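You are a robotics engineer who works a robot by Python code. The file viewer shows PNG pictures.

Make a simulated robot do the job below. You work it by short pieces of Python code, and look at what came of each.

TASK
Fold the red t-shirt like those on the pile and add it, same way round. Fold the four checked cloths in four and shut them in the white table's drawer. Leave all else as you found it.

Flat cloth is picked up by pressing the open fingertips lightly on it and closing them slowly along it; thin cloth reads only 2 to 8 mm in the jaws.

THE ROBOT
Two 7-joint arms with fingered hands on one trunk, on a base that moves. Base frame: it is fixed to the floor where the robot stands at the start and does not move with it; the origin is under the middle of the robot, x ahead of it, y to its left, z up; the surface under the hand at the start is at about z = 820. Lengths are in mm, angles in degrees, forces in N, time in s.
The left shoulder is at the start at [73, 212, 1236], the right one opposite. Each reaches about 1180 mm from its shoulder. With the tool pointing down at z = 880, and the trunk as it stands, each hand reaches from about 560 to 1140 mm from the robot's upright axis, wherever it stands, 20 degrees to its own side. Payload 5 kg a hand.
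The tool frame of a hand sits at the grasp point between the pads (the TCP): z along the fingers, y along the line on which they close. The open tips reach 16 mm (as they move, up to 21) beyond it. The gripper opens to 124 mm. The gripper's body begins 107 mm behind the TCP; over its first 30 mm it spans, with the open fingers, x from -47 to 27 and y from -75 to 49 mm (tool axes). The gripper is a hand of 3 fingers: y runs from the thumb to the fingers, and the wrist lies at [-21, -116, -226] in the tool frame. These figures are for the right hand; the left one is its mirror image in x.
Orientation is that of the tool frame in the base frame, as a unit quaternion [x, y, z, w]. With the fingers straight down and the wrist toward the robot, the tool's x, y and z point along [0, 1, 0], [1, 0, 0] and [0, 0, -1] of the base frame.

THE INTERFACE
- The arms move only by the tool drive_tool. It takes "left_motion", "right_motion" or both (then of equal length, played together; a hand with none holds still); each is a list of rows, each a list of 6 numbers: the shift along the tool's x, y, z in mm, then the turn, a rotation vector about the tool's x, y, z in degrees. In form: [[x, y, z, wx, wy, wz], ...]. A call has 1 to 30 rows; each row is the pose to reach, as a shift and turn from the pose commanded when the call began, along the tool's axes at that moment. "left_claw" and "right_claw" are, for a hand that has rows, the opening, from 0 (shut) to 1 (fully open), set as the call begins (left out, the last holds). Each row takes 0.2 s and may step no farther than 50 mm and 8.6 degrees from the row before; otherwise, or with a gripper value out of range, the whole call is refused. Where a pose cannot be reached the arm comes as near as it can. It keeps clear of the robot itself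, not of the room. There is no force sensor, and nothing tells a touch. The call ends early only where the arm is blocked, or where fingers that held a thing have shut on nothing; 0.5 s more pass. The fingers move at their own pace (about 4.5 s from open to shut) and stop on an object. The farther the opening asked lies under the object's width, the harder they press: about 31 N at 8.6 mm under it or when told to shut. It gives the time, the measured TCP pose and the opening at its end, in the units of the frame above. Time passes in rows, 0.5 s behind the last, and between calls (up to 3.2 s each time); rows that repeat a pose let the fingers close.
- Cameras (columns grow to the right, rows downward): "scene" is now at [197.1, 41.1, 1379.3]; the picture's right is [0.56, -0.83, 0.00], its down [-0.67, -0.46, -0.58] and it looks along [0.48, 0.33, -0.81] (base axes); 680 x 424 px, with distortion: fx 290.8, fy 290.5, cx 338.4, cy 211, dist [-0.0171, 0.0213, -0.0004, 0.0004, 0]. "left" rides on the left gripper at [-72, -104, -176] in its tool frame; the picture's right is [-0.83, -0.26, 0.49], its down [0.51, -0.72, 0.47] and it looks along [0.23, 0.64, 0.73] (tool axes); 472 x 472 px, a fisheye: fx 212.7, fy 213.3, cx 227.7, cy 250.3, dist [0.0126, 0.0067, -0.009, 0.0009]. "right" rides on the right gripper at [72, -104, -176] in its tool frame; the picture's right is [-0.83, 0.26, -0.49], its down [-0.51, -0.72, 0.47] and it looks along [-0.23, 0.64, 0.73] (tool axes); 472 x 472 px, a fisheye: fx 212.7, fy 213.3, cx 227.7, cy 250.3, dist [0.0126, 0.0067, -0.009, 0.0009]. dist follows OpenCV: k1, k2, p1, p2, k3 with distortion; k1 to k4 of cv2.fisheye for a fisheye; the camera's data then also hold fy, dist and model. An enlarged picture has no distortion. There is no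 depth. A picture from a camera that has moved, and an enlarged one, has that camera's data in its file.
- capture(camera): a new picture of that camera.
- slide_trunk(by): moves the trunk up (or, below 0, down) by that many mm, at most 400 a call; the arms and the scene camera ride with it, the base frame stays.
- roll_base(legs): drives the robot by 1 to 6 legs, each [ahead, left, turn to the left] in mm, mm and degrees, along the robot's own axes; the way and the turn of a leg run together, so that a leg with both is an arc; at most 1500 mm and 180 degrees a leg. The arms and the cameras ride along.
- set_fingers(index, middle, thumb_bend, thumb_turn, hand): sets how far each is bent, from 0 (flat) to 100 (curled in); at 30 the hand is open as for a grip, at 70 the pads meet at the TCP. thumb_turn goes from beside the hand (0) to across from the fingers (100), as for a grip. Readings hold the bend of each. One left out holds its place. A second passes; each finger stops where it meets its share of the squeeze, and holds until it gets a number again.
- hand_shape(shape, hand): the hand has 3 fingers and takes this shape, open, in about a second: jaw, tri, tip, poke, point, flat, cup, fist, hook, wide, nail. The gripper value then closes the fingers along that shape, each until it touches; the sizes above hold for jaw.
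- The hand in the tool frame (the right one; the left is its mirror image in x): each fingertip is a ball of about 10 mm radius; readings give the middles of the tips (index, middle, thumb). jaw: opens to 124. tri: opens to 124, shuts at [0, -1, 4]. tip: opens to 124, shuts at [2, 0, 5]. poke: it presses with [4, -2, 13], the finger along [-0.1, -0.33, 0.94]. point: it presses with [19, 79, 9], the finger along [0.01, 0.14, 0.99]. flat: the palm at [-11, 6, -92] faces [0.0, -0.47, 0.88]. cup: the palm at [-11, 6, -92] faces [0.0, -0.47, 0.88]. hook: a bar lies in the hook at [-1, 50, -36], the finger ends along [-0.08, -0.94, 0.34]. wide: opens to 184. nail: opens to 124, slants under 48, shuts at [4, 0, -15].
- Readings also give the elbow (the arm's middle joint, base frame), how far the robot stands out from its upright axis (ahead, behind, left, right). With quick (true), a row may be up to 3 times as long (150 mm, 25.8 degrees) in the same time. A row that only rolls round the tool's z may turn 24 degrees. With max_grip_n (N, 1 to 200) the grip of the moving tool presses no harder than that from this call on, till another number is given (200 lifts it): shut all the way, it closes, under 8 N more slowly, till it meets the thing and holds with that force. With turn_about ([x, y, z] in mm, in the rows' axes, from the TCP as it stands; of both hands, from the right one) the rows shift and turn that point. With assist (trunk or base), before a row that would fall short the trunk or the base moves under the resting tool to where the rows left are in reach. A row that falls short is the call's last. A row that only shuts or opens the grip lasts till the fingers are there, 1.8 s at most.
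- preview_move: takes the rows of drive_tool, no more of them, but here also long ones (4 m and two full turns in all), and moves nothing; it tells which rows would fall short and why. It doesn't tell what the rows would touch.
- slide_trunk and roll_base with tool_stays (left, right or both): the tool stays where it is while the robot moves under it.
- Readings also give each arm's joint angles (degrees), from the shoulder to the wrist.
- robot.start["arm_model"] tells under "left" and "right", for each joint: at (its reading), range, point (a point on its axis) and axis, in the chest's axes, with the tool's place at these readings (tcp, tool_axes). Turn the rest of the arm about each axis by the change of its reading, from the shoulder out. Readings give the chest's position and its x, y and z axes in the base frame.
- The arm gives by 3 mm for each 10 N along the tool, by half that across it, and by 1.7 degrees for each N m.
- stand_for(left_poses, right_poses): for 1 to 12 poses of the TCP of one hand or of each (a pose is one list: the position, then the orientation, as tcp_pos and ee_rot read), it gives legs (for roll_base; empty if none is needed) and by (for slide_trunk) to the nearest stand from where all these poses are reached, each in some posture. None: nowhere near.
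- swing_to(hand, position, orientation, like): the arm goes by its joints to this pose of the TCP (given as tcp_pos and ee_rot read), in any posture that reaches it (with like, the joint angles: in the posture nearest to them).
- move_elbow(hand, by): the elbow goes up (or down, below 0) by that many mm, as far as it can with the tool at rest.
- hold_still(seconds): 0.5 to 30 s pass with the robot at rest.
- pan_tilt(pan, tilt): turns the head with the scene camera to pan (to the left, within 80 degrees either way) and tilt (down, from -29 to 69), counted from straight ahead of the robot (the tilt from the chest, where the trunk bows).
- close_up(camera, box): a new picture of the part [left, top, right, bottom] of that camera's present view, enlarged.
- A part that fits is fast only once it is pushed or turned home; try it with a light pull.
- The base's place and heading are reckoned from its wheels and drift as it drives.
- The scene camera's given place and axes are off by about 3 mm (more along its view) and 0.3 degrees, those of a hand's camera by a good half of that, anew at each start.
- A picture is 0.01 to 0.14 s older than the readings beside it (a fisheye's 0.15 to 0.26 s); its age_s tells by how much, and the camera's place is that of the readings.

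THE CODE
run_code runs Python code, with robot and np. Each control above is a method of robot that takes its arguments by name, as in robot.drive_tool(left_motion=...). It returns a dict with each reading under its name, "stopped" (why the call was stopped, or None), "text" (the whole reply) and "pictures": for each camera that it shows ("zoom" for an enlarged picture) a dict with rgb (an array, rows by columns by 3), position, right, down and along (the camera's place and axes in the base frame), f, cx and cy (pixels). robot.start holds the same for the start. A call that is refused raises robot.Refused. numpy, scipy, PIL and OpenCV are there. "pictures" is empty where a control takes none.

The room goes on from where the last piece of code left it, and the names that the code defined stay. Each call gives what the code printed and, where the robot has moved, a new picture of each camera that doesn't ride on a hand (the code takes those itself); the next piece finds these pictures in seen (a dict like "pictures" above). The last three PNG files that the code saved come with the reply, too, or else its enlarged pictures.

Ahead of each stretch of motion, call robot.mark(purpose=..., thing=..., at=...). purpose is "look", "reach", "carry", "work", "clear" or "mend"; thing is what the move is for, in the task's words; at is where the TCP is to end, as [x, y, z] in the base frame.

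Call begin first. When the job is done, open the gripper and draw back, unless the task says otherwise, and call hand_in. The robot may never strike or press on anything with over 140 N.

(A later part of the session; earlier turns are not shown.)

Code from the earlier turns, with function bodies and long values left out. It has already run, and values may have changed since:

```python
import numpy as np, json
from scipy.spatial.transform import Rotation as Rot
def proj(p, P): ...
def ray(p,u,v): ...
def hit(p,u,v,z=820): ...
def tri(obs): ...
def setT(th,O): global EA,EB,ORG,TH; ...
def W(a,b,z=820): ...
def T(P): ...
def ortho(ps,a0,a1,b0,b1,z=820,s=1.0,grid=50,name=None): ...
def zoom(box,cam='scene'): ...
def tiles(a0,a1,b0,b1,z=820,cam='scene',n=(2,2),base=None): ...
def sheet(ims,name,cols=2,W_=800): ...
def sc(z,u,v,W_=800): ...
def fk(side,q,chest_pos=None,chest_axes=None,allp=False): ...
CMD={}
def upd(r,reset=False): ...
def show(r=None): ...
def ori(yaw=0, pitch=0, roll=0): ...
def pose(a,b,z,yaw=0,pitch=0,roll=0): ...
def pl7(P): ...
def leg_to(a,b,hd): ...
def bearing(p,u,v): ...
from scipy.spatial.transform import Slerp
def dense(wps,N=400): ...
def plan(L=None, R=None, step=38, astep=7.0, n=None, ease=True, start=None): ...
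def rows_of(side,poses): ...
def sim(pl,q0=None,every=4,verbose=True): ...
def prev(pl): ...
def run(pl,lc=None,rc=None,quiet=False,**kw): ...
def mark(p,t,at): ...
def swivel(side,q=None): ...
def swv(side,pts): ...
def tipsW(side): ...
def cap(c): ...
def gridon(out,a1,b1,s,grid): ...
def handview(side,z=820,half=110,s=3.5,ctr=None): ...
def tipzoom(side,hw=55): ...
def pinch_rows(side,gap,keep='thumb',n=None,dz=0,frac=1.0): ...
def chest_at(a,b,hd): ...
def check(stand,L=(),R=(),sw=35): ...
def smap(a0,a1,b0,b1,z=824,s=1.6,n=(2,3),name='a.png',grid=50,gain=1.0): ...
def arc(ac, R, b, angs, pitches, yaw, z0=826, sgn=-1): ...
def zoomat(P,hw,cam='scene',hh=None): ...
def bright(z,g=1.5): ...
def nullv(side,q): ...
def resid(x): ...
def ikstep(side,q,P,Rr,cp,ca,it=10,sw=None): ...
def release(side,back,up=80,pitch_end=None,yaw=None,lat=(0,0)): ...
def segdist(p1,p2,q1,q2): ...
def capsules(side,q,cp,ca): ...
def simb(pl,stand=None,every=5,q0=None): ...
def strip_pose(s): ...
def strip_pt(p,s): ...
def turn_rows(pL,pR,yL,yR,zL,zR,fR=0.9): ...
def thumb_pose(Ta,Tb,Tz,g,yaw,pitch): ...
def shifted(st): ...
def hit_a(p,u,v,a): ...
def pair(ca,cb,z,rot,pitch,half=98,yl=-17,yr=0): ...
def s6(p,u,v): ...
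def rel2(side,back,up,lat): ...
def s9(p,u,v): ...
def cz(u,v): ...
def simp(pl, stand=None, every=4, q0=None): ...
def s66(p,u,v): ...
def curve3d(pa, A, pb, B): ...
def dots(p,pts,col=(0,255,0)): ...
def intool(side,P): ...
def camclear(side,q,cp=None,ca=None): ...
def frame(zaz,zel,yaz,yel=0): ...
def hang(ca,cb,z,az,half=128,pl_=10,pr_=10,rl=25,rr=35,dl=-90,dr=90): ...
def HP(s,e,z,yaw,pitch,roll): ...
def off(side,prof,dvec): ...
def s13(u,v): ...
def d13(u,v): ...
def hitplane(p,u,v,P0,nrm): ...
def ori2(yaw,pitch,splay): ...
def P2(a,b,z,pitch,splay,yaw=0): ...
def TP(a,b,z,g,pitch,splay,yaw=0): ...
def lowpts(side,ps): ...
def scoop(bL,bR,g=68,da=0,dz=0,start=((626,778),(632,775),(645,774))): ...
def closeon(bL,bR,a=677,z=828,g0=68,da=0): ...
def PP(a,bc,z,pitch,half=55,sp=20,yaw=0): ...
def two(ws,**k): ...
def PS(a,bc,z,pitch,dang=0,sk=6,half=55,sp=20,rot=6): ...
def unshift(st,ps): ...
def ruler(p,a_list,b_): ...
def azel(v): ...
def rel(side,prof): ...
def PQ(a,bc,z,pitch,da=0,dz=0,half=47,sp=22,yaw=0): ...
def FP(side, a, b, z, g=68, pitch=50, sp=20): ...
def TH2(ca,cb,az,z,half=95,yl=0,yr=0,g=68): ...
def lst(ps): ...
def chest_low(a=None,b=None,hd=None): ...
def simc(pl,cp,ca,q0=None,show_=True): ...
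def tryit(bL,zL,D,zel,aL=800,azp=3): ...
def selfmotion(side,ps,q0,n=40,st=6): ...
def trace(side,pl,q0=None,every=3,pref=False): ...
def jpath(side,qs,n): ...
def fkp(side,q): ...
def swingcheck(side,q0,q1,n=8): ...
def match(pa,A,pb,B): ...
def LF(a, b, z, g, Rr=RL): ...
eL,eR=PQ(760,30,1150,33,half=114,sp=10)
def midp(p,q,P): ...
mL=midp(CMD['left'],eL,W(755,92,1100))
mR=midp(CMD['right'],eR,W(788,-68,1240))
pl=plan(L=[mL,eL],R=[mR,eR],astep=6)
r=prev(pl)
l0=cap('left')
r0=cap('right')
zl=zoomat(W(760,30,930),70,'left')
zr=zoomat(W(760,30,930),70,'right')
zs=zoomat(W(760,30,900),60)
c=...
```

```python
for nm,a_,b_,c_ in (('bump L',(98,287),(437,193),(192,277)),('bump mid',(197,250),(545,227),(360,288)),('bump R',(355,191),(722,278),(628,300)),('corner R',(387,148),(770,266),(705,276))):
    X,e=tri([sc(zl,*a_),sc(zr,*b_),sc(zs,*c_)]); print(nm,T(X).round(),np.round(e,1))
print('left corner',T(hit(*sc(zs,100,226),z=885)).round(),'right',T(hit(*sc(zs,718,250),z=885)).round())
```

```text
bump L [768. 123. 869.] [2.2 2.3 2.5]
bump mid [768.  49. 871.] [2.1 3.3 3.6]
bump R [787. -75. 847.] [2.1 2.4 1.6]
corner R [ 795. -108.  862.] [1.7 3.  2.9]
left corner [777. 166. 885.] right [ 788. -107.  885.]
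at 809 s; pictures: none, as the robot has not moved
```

```python
HF=119; SP=11; BC=30
Q=lambda a,z,p,**k: PQ(a,BC,z,p,half=HF,sp=SP,**k)
pl=two([Q(738,1135,33),Q(722,1108,32)],step=12)
r=prev(pl); trace('left',pl,every=9); trace('right',pl,every=9)
if 'every row' in r['text']:
    mark('work','orange checked cloth',Q(897,975,19)[0]); run(pl)
```

```text
preview: every row is in reach
   0 [ 757.  145. 1148.] elb [ 356.  585. 1133.] [ 50.  47. -50. 132.   7. -71.  69.] e 0.0 cam (106, 0)
   7 [ 722.  149. 1108.] elb [ 322.  600. 1121.] [ 45.  50. -51. 134.   2. -69.  72.] e 0.0 cam (106, 0)
   0 [ 757.  -85. 1148.] elb [ 365. -549. 1212.] [ 63.  56. -65. 132.   7. -68.  80.] e 0.0 cam (106, 0)
   7 [ 722.  -89. 1108.] elb [ 338. -561. 1200.] [ 58.  58. -66. 135.   2. -66.  84.] e 0.0 cam (106, 0)
left tcp [ 721.   149.  1109.7] err [-1.   0.   1.7] rot err [-0.4 -0.3 -0.1] gap 0.0 elb [ 322.  602. 1122.] q [44.9, 50.3, -51.0, 134.8, 2.3, -68.6, 72.3]
    tips [[-9.7, 7.3, 5.6], [15.2, 0.1, 3.3], [-2.0, -9.3, 3.4]] bend [67.0, 72.0, 70.0, 100.0]
right tcp [ 721.9  -89.  1108.1] err [-0.1  0.   0.1] rot err [-0.2 -0.1 -0.2] gap 0.0 elb [ 338. -561. 1200.] q [58.0, 58.1, -66.3, 135.1, 2.0, -66.4, 83.7]
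    tips [[8.4, 5.6, 5.7], [-17.1, 1.2, 3.3], [-0.1, -7.3, 3.8]] bend [68.0, 72.0, 70.0, 100.0]
t 811.4 base [103.  37.] 0.3 out [650.0, 260.0, 650.0, 690.0] chest [  93.   38. 1375.] trunk [-556.0, 7.0] head [4.9, 55.9]
at 811 s; pictures: scene
```

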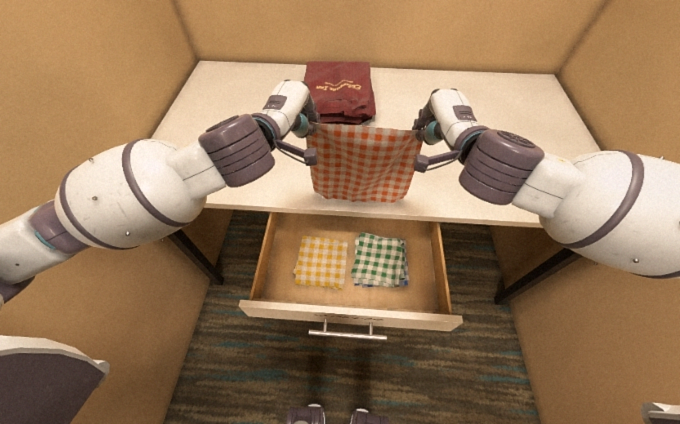

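```python
zs=zoomat(W(730,30,980),100); zl=zoomat(W(760,30,850),70,'left'); zr=zoomat(W(760,30,850),70,'right'); sheet([zs],'a.png',cols=1,W_=1200); sheet([zl,zr],'b.png',cols=2)
```

```text
at 812 s; pictures: a.png, b.png
```

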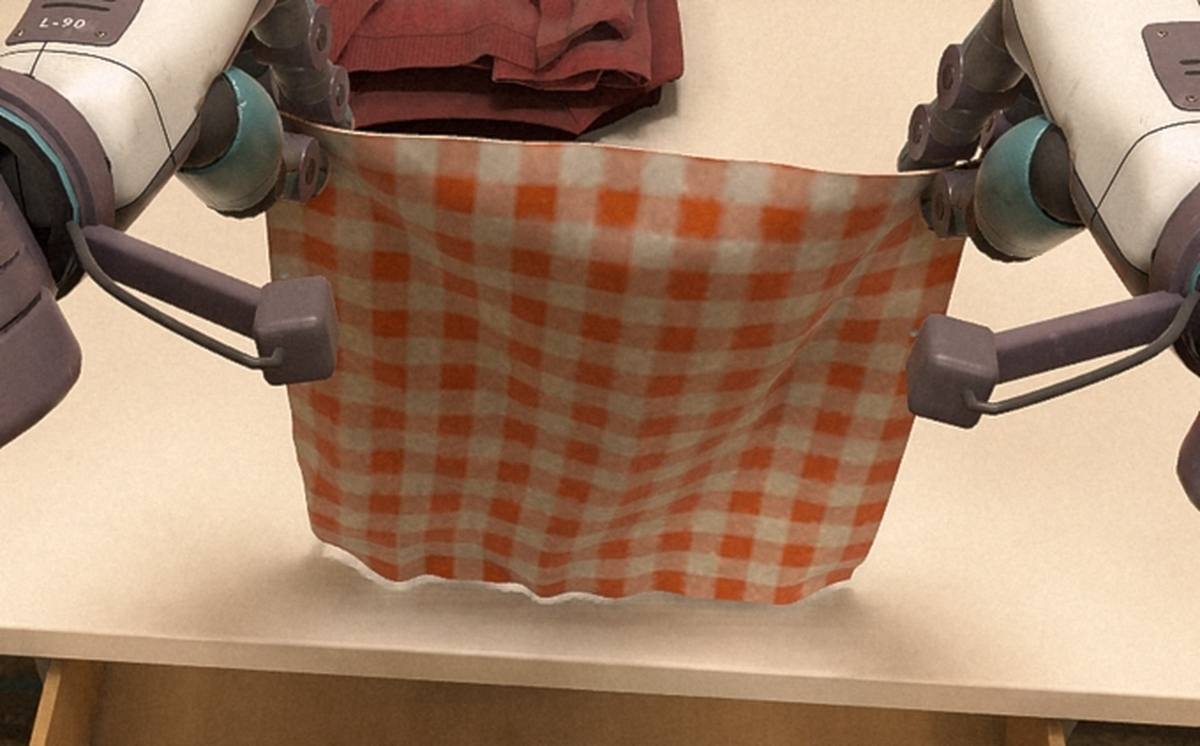

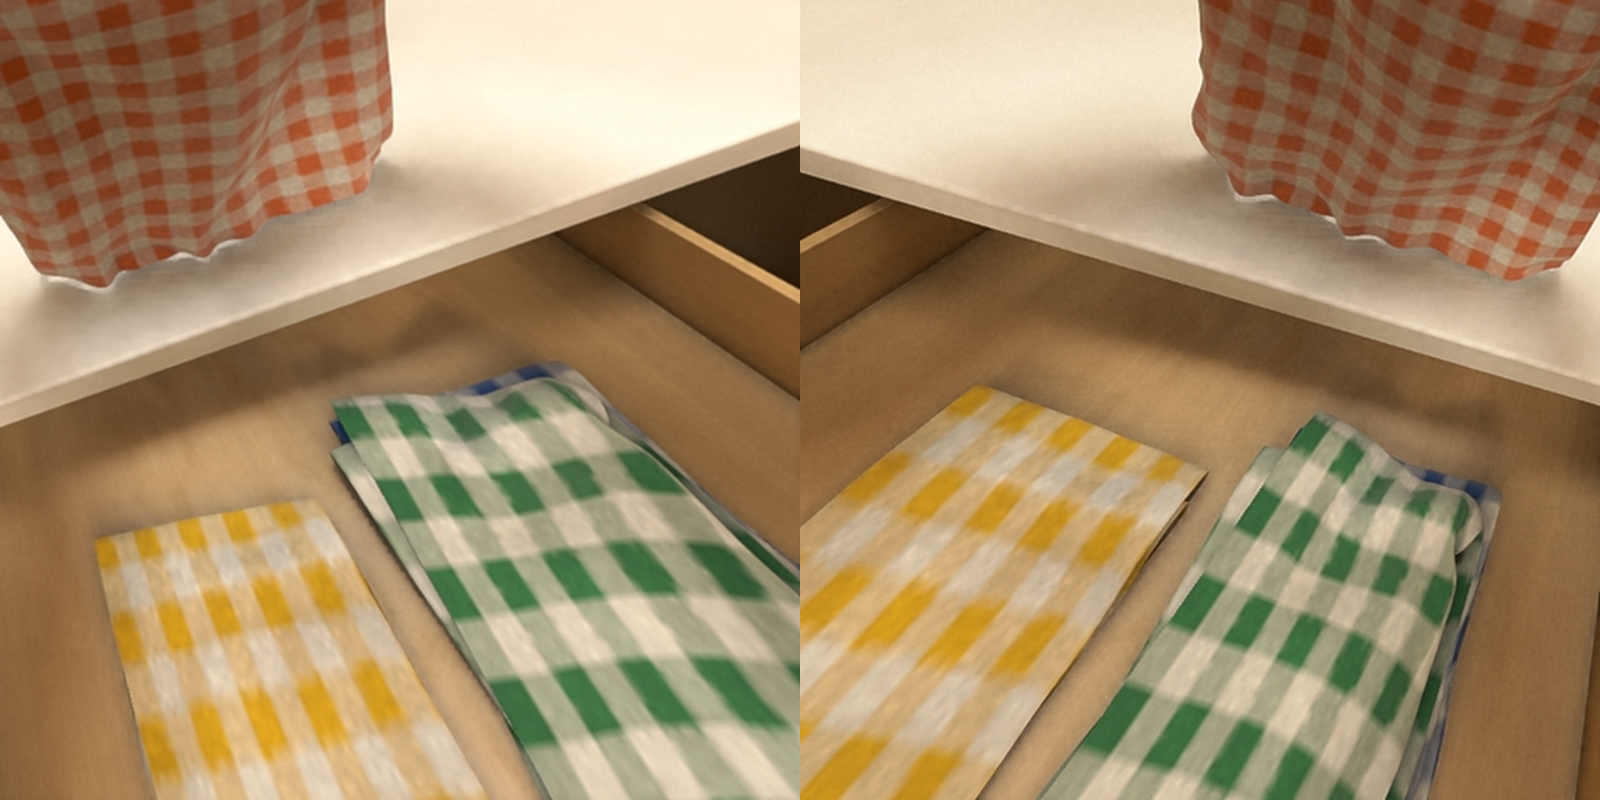

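```python
HF=120
pl=two([Q(764,1090,29),Q(816,1048,25),Q(895,975,19)],step=20)
r=prev(pl)
if 'every row' in r['text']: run(pl)
```

```text
preview: every row is in reach
left tcp [894.2 149.8 977.1] err [-0.8 -0.2  2.1] rot err [-0.1 -0.2 -0. ] gap 0.0 elb [ 401.  525. 1106.] q [53.1, 38.4, -55.6, 100.4, 17.0, -54.3, 61.5]
    tips [[-9.7, 7.3, 5.6], [15.2, 0.1, 3.3], [-2.0, -9.3, 3.4]] bend [67.0, 72.0, 70.0, 100.0]
right tcp [895.  -91.  975.5] err [ 0.  -1.   0.5] rot err [-0.3  0.1 -0.1] gap 0.0 elb [ 419. -484. 1172.] q [63.2, 44.6, -70.4, 100.7, 17.7, -50.0, 73.0]
    tips [[8.4, 5.6, 5.7], [-17.1, 1.2, 3.3], [0.2, -6.8, 3.9]] bend [68.0, 72.0, 70.0, 100.0]
t 816.6 base [103.  37.] 0.3 out [840.0, 260.0, 580.0, 620.0] chest [  93.   38. 1376.] trunk [-556.0, 7.0] head [4.9, 55.9]
at 817 s; pictures: scene
```

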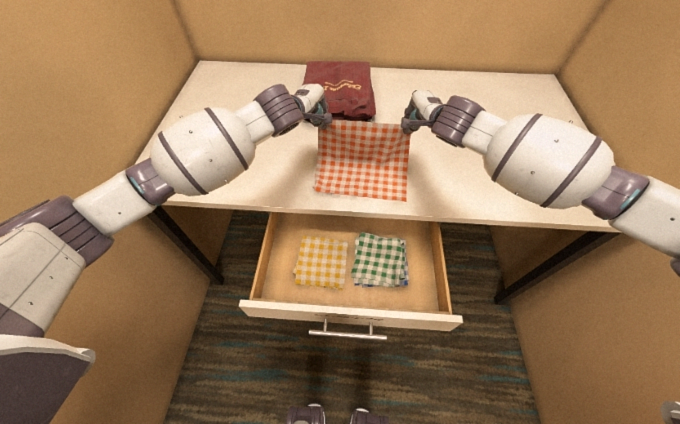

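```python
ps=smap(680,960,-160,220,z=823,s=3.2,n=(1,2),name='a.png',grid=20)
iL,_=handview('left',z=823,half=110,s=3.6,ctr=(800,130)); iR,_=handview('right',z=823,half=110,s=3.6,ctr=(800,-70)); sheet([iL,iR],'b.png',cols=2)
```

```text
at 817 s; pictures: a.png, b.png
```

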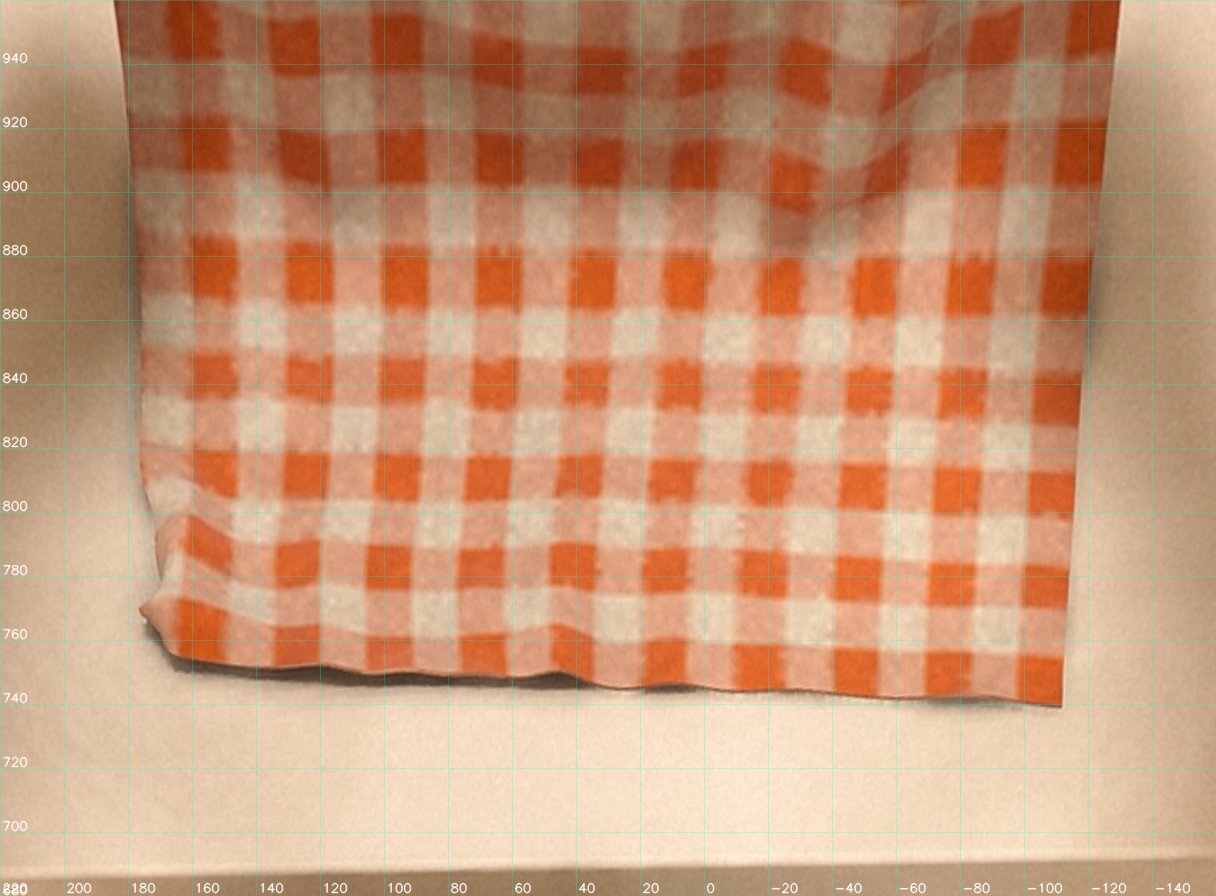

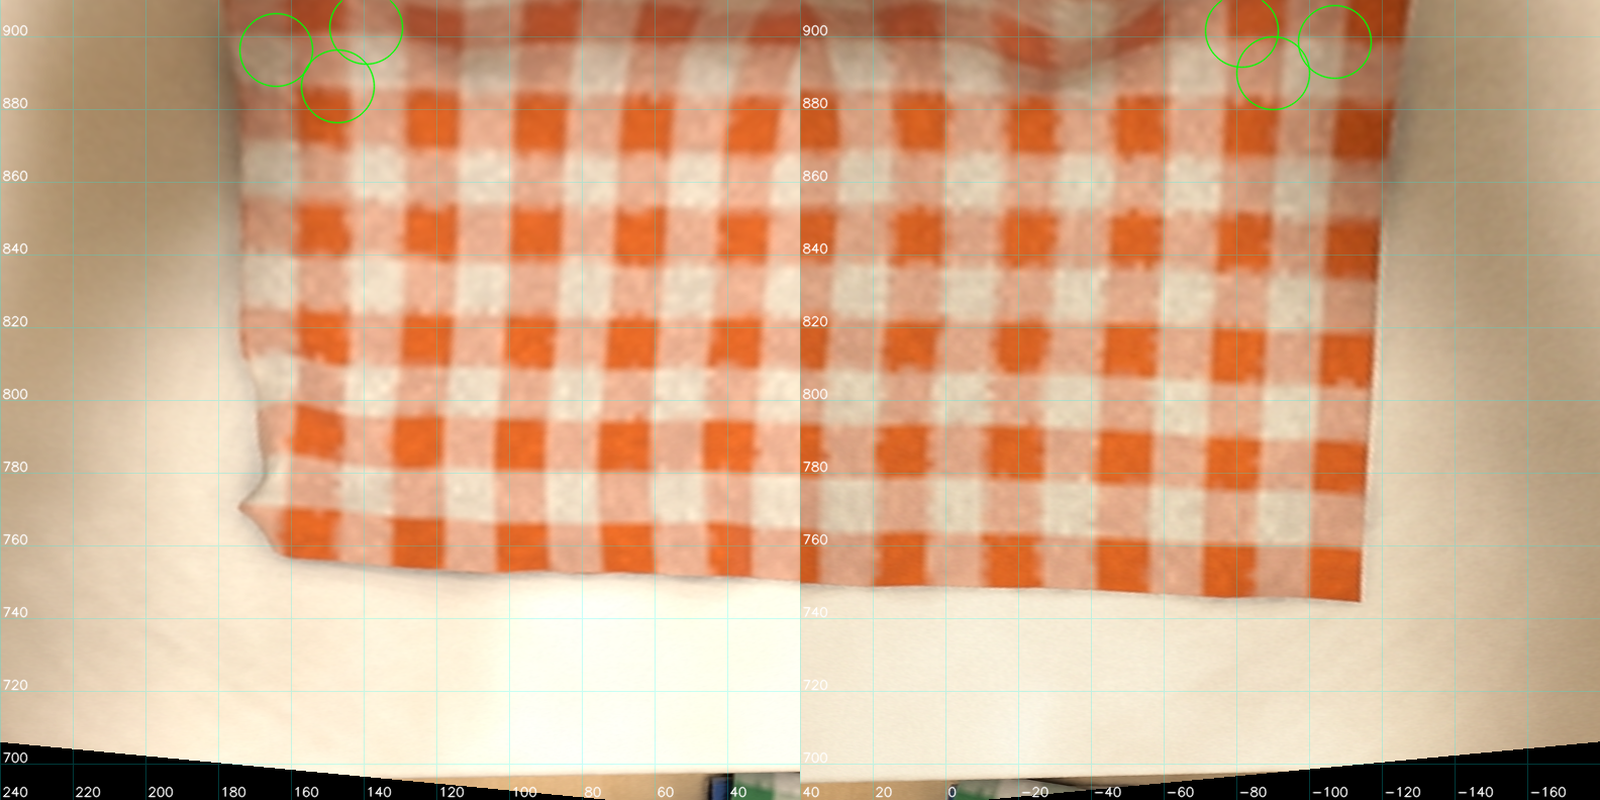

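```python
z1=zoomat(W(765,165,826),16); z2=zoomat(W(765,165,826),22,'left'); z3=zoomat(W(765,165,826),16,'right'); sheet([z1,z2,z3],'b.png',cols=2)
```

```text
at 817 s; pictures: b.png
```

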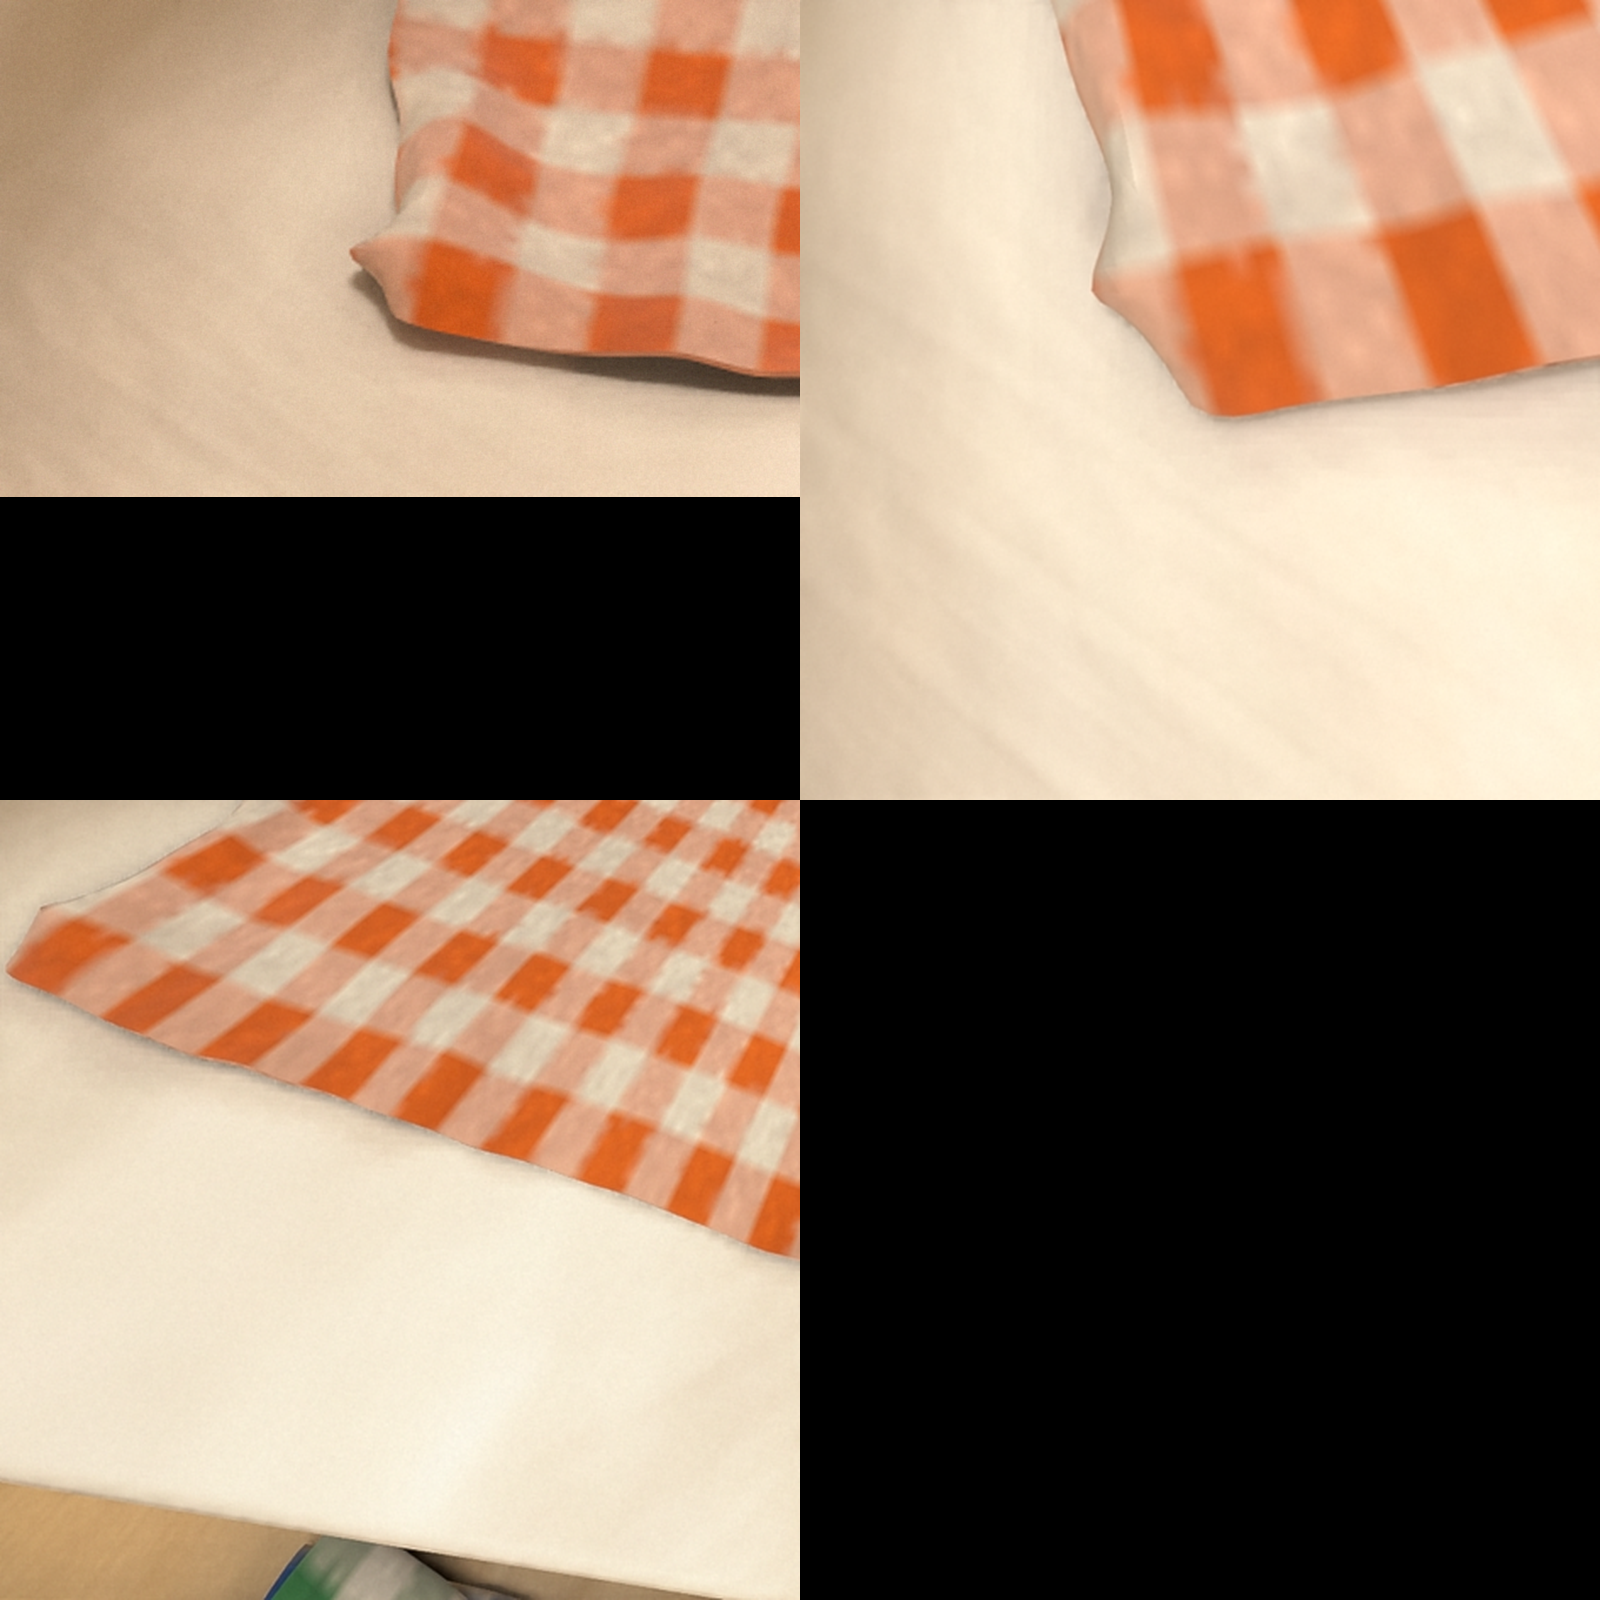

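```python
BC=31
ws=[Q(870,950,19,da=2),Q(832,906,19,da=3),Q(806,869,19,da=4),Q(795,849,19,da=4.5)]
pl=two(ws,step=16); r=prev(pl); print(lowpts('left',ws[-1][0]))
if 'every row' in r['text']:
    mark('work','orange checked cloth',ws[-1][0]); run(pl)
```

```text
preview: every row is in reach
{'wrist': array([ 619.,  215., 1017.]), 'cam': array([640., 114., 991.]), 'body': array([702., 181., 924.])}
left tcp [798.7 149.7 851.1] err [-0.8 -1.3  2.1] rot err [-0.1 -0.2 -0. ] gap 0.0 elb [ 320.  539. 1051.] q [38.6, 40.6, -56.3, 104.8, 1.2, -49.4, 70.8]
    tips [[-9.7, 7.3, 5.6], [15.2, 0.1, 3.3], [-2.0, -9.3, 3.4]] bend [67.0, 72.0, 70.0, 100.0]
right tcp [790.3 -89.3 849.2] err [-0.2 -0.3  0.2] rot err [-0.  -0.   0.2] gap 0.0 elb [ 348. -499. 1110.] q [48.3, 47.0, -70.8, 106.2, -0.9, -48.7, 84.3]
    tips [[8.4, 5.6, 5.7], [-17.1, 1.2, 3.3], [0.2, -6.8, 3.9]] bend [68.0, 72.0, 70.0, 100.0]
t 820.7 base [103.  37.] 0.3 out [740.0, 260.0, 590.0, 630.0] chest [  93.   38. 1376.] trunk [-556.0, 7.0] head [4.9, 55.9]
at 821 s; pictures: scene
```

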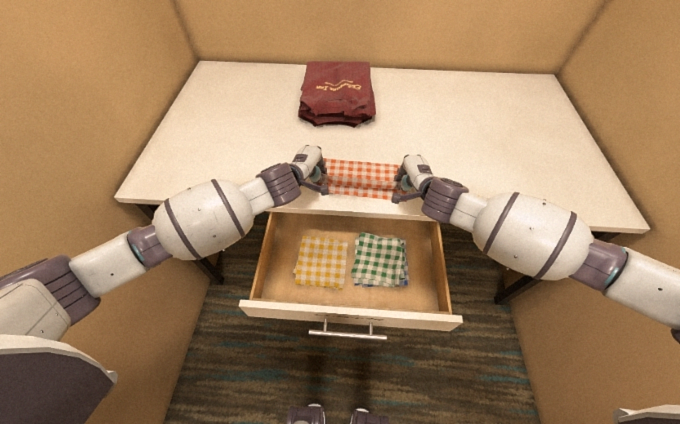

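```python
ps=smap(700,960,-160,220,z=826,s=3.2,n=(1,2),name='a.png',grid=20)
iL,_=handview('left',z=823,half=90,s=4.4,ctr=(800,130)); iR,_=handview('right',z=823,half=90,s=4.4,ctr=(800,-70)); sheet([iL,iR,tipzoom('left',70),tipzoom('right',70)],'b.png',cols=2)
```

```text
at 821 s; pictures: a.png, b.png
```

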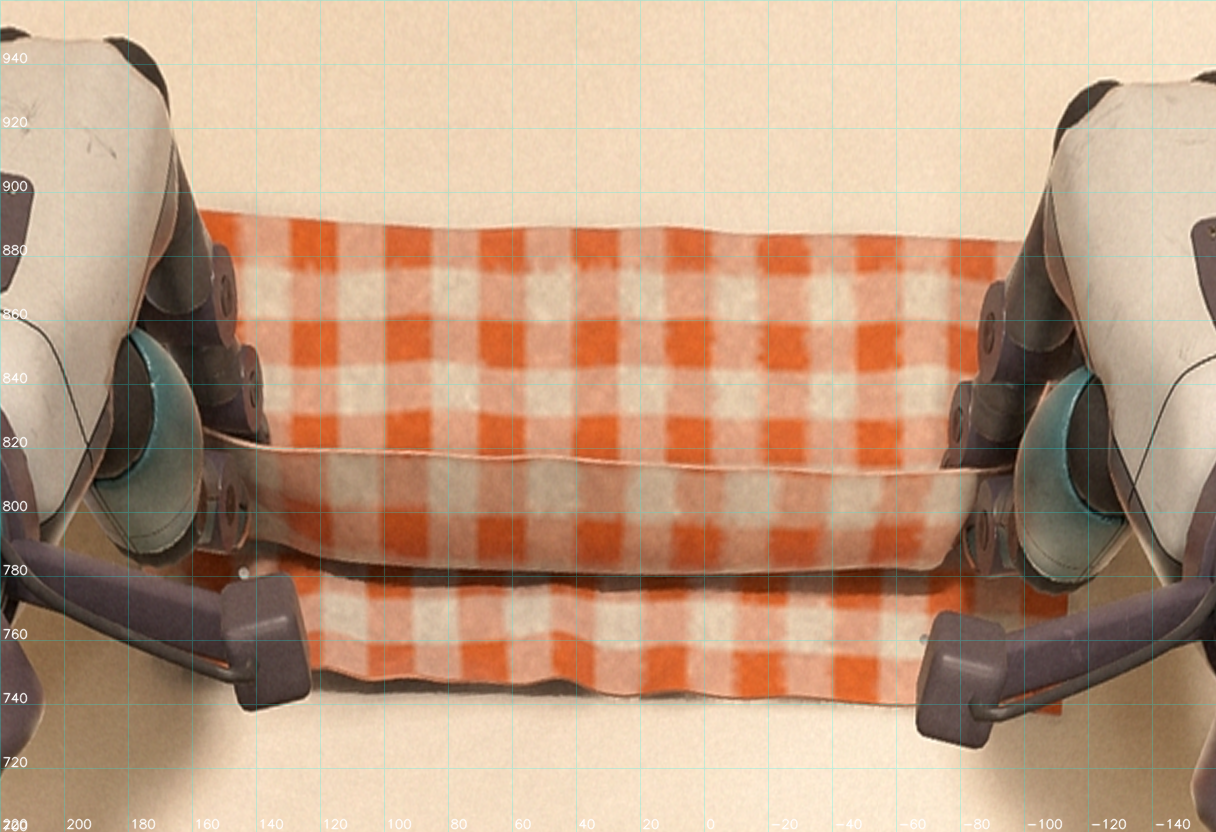

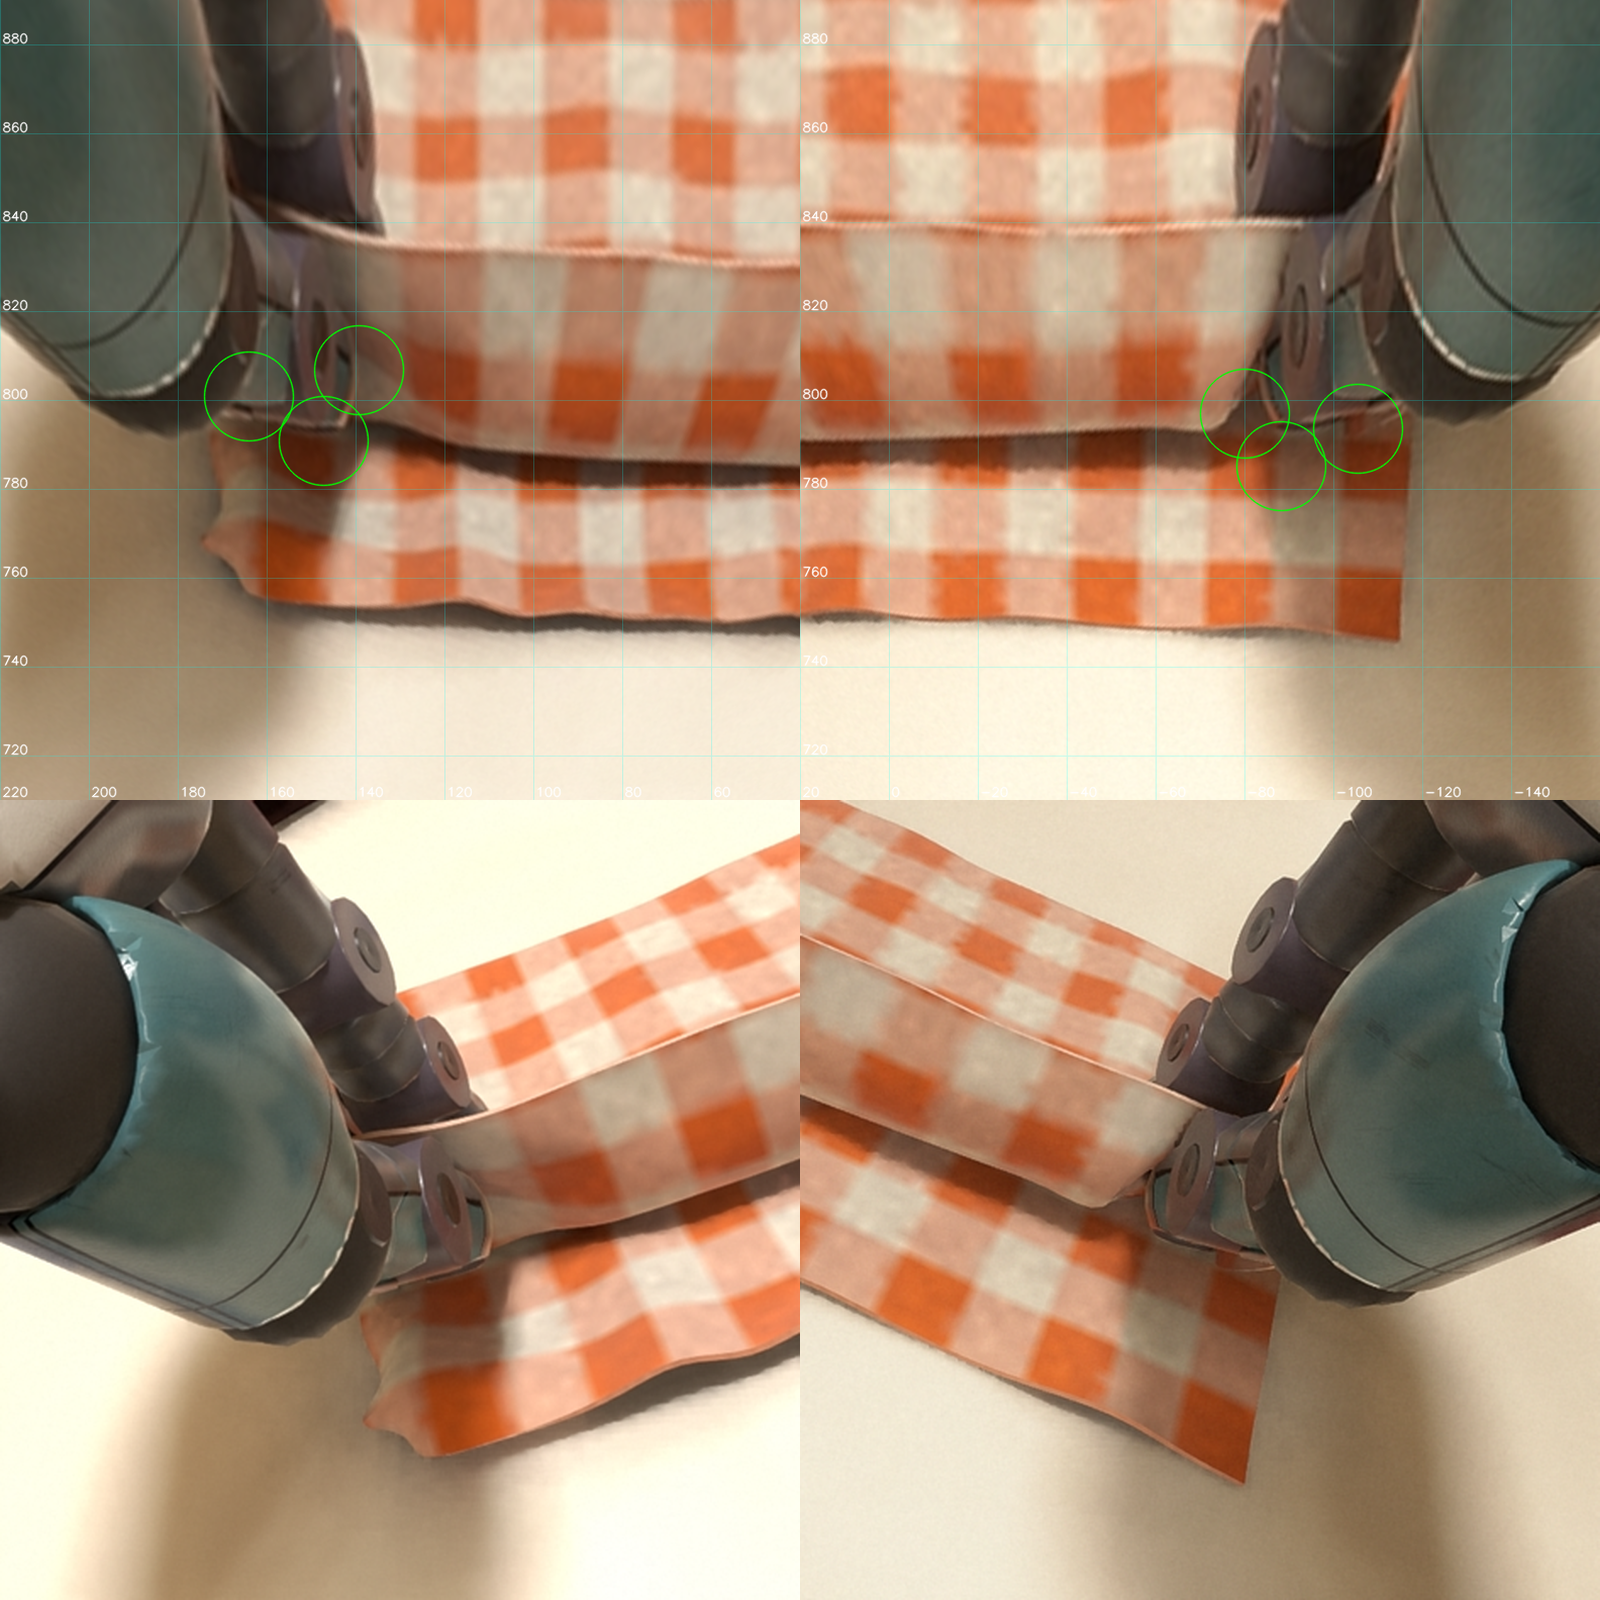

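```python
prof=[(1,1),(2,3),(3,5),(4,9),(5,17),(5,32),(5,50)]
pl={k:off(k,prof,(-1,0)) for k in('left','right')}
mark('clear','orange checked cloth',pl['left'][-1]); r=prev(pl)
if 'every row' in r['text']: run(pl,lc=0.55,rc=0.55)
```

```text
preview: every row is in reach
left tcp [794.  150.4 900.4] err [-0.5 -0.6  1.4] rot err [-0.1 -0.1 -0. ] gap 68.4 elb [ 327.  554. 1070.] q [41.1, 42.6, -56.0, 109.9, 5.1, -53.9, 69.6]
    tips [[-8.6, 43.8, 5.3], [16.3, 44.2, 5.1], [-0.7, -46.4, 4.1]] bend [48.0, 48.0, 47.0, 100.0]
right tcp [785.1 -89.6 899.2] err [-0.4 -0.6  0.2] rot err [-0.  -0.   0.2] gap 67.6 elb [ 353. -512. 1132.] q [51.3, 49.2, -70.5, 111.4, 3.7, -52.5, 82.4]
    tips [[9.3, 43.4, 5.6], [-16.5, 44.5, 4.5], [-0.5, -44.3, 4.2]] bend [48.0, 48.0, 48.0, 100.0]
t 822.8 base [103.  37.] 0.3 out [760.0, 260.0, 610.0, 640.0] chest [  93.   38. 1376.] trunk [-556.0, 7.0] head [4.9, 55.9]
at 823 s; pictures: scene
```

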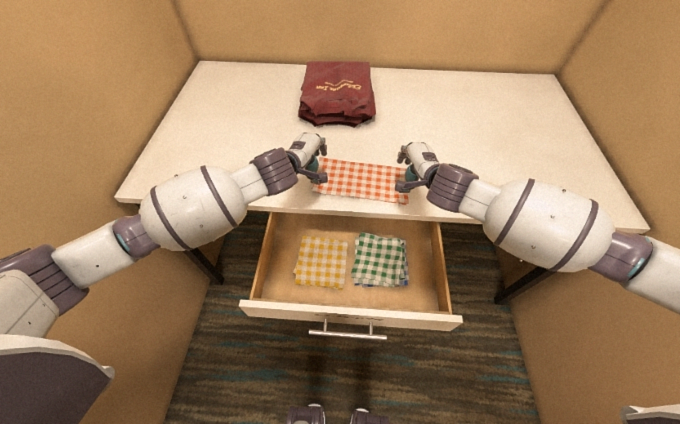

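```python
ps=smap(680,940,-160,220,z=826,s=3.2,n=(1,2),name='a.png',grid=20)
iL,_=handview('left',z=825,half=100,s=4,ctr=(810,120)); iR,_=handview('right',z=825,half=100,s=4,ctr=(810,-60)); sheet([iL,iR],'b.png',cols=2)
```

```text
at 823 s; pictures: a.png, b.png
```

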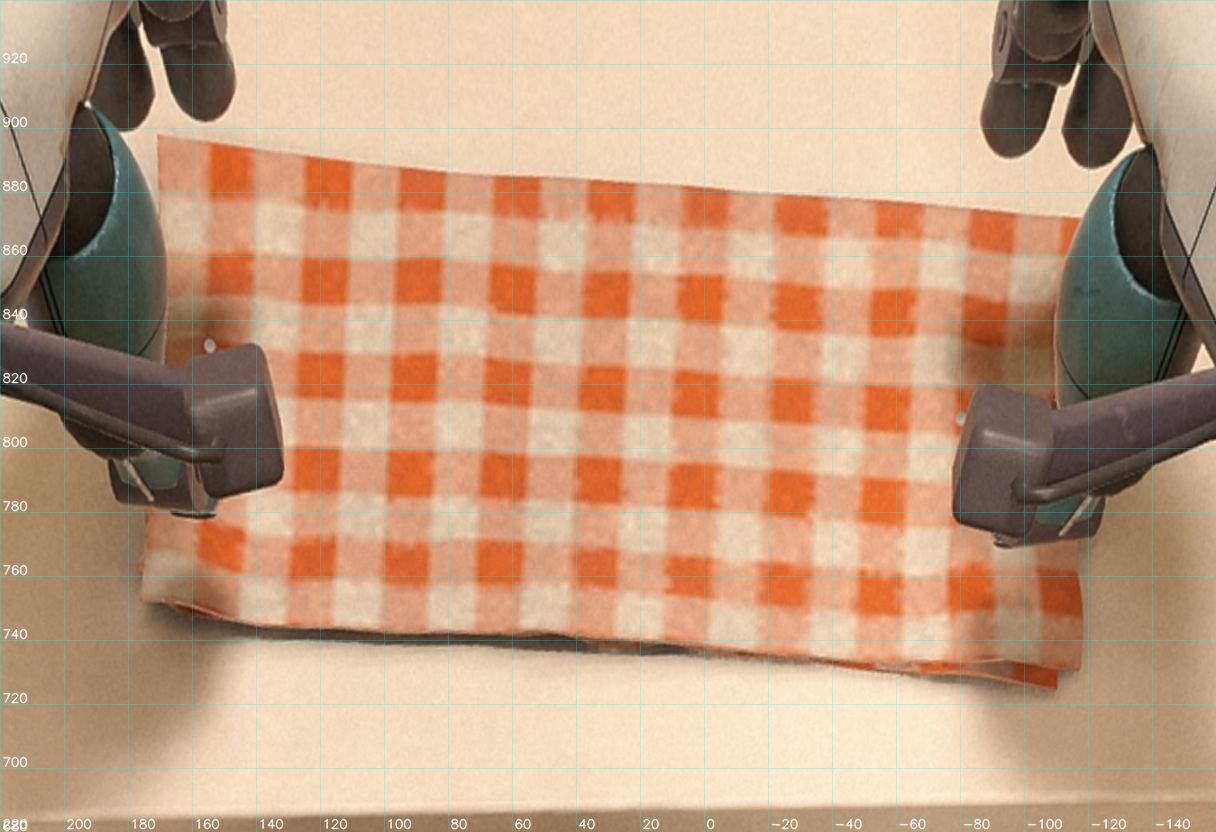

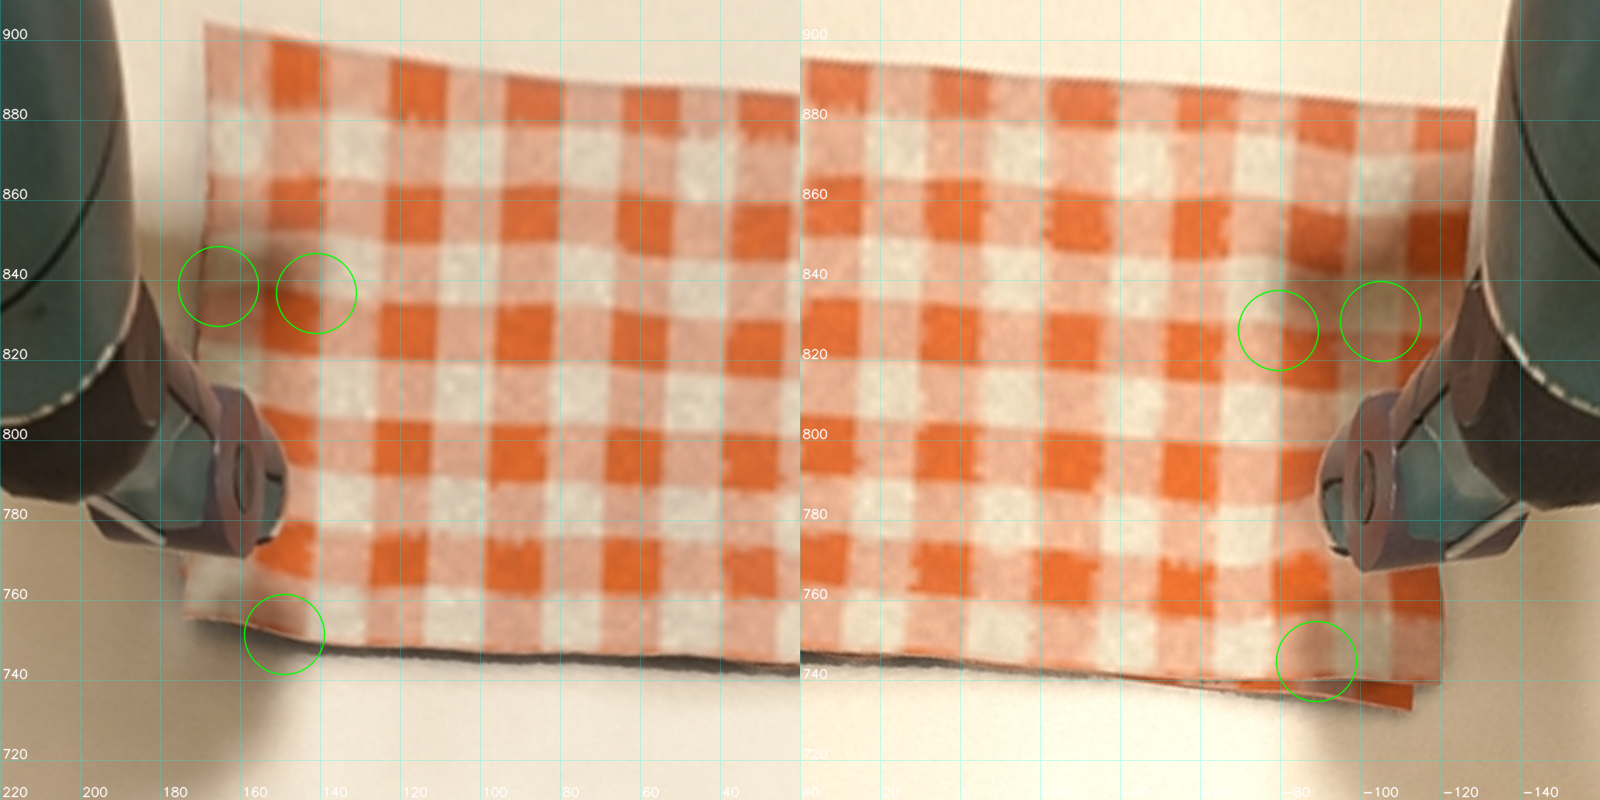

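```python
A0=86.3; CA,CB=817,25
dn=two([TH2(CA,CB,A0,862,yl=-8,yr=11),TH2(CA,CB,A0,842,yl=-10,yr=14),TH2(CA,CB,A0,833.2,yl=-10,yr=14)],step=16,astep=5)
rot={'left':[],'right':[]}
for i in range(1,27):
    u=i/26; s=u-0.6*np.sin(2*np.pi*u)/(2*np.pi)
    l,r_=TH2(CA+(814-CA)*s+18*np.sin(np.pi*s),CB+(32-CB)*s,A0+(0.5-A0)*s,833.2,yl=-10-48*s,yr=14*(1-s))
    rot['left'].append(l); rot['right'].append(r_)
al={k:dn[k]+rot[k] for k in dn}
trace('left',al,every=8); trace('right',al,every=8); simb(al,every=0); r=prev(al)
print([T(p[0]).round() for p in dn['left']])
```

```text
0 [801. 148. 899.] elb [ 335.  549. 1071.] [ 42.  42. -56. 109.   7. -54.  69.] e 0.0 cam (106, 0)
   8 [866. 113. 861.] elb [ 418.  496. 1096.] [ 54.  34. -63.  91.  28. -51.  51.] e 0.0 cam (106, 0)
   16 [885. 108. 842.] elb [ 432.  485. 1103.] [ 56.  33. -66.  85.  35. -45.  42.] e 0.0 cam (106, 0)
   24 [939.  70. 842.] elb [ 490.  433. 1140.] [ 66.  26. -73.  66.  69. -36.   2.] e 0.0 cam (106, 0)
   32 [940.  12. 842.] elb [ 516.  363. 1140.] [ 67.  17. -69.  53.  90. -44. -34.] e 0.0 cam (105, 19)
   37 [932.  -4. 842.] elb [ 520.  348. 1139.] [ 67.  16. -68.  51.  93. -47. -40.] e 0.0 cam (103, 28)
   0 [792. -87. 899.] elb [ 360. -509. 1134.] [ 52.  49. -71. 110.   5. -52.  81.] e 0.0 cam (106, 0)
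   8 [853. -60. 861.] elb [ 436. -462. 1165.] [ 65.  41. -80.  93.  33. -43.  58.] e 0.0 cam (106, 0)
   16 [844. -58. 842.] elb [ 430. -460. 1154.] [ 63.  41. -80.  93.  30. -42.  59.] e 0.0 cam (106, 0)
   24 [808. -32. 842.] elb [ 419. -454. 1132.] [ 59.  40. -77.  99.  21. -51.  69.] e 0.0 cam (106, 0)
   32 [770.  17. 842.] elb [ 420. -426. 1103.] [ 56.  36. -77. 104.  14. -63.  78.] e 0.0 cam (106, 0)
   37 [762.  31. 842.] elb [ 422. -415. 1095.] [ 55.  35. -77. 104.  12. -65.  80.] e 0.0 cam (106, 0)
arms apart 69 max ik err 0.0 b range -474 536
preview: every row is in reach
[array([801., 148., 899.]), array([810., 144., 898.]), array([821., 139., 897.]), array([833., 133., 895.]), array([847., 126., 891.]), array([857., 121., 885.]), array([864., 116., 878.]), array([866., 114., 871.]), array([866., 113., 861.]), array([866., 113., 852.]), array([866., 113., 846.]), array([866., 113., 842.])]
at 823 s; pictures: scene
```

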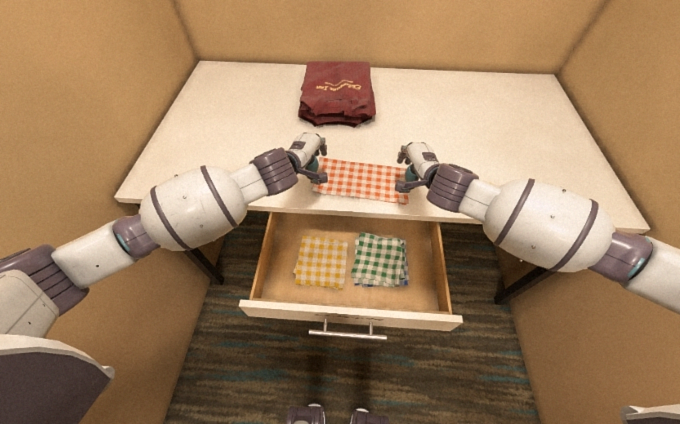

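```python
mark('reach','orange checked cloth',dn['left'][-1]); run(dn)
print([T(t).round(1) for t in tipsW('left')],[T(t).round(1) for t in tipsW('right')])
sheet([tipzoom('left',70),tipzoom('right',70)],'b.png',cols=2)
```

```text
left tcp [864.8 111.9 843.6] err [-1.  -0.8  2.1] rot err [ 0.2  0.1 -0. ] gap 68.4 elb [ 415.  491. 1090.] q [53.3, 33.8, -63.4, 89.2, 28.2, -49.5, 49.4]
    tips [[-8.6, 43.8, 5.3], [16.3, 44.2, 5.1], [0.4, -44.7, 3.5]] bend [48.0, 48.0, 48.0, 100.0]
right tcp [852.4 -59.8 844.4] err [-0.6 -0.1  2.9] rot err [ 0.2 -0.1  0.1] gap 67.6 elb [ 436. -458. 1161.] q [64.3, 40.8, -80.6, 91.1, 33.3, -40.8, 56.5]
    tips [[9.3, 43.4, 5.6], [-16.5, 44.5, 4.5], [-0.7, -45.1, 3.5]] bend [48.0, 48.0, 48.0, 100.0]
t 825.7 base [103.  37.] 0.3 out [850.0, 260.0, 540.0, 590.0] chest [  92.   38. 1376.] trunk [-556.0, 7.0] head [4.9, 55.9]
[array([906.5,  95.1, 844.8]), array([911.6, 119.3, 841.6]), array([821.5, 119.5, 834.8])] [array([892.3, -39.7, 845.3]), array([899.8, -64.3, 842.9]), array([809.4, -70.7, 835.6])]
at 826 s; pictures: scene, b.png
```

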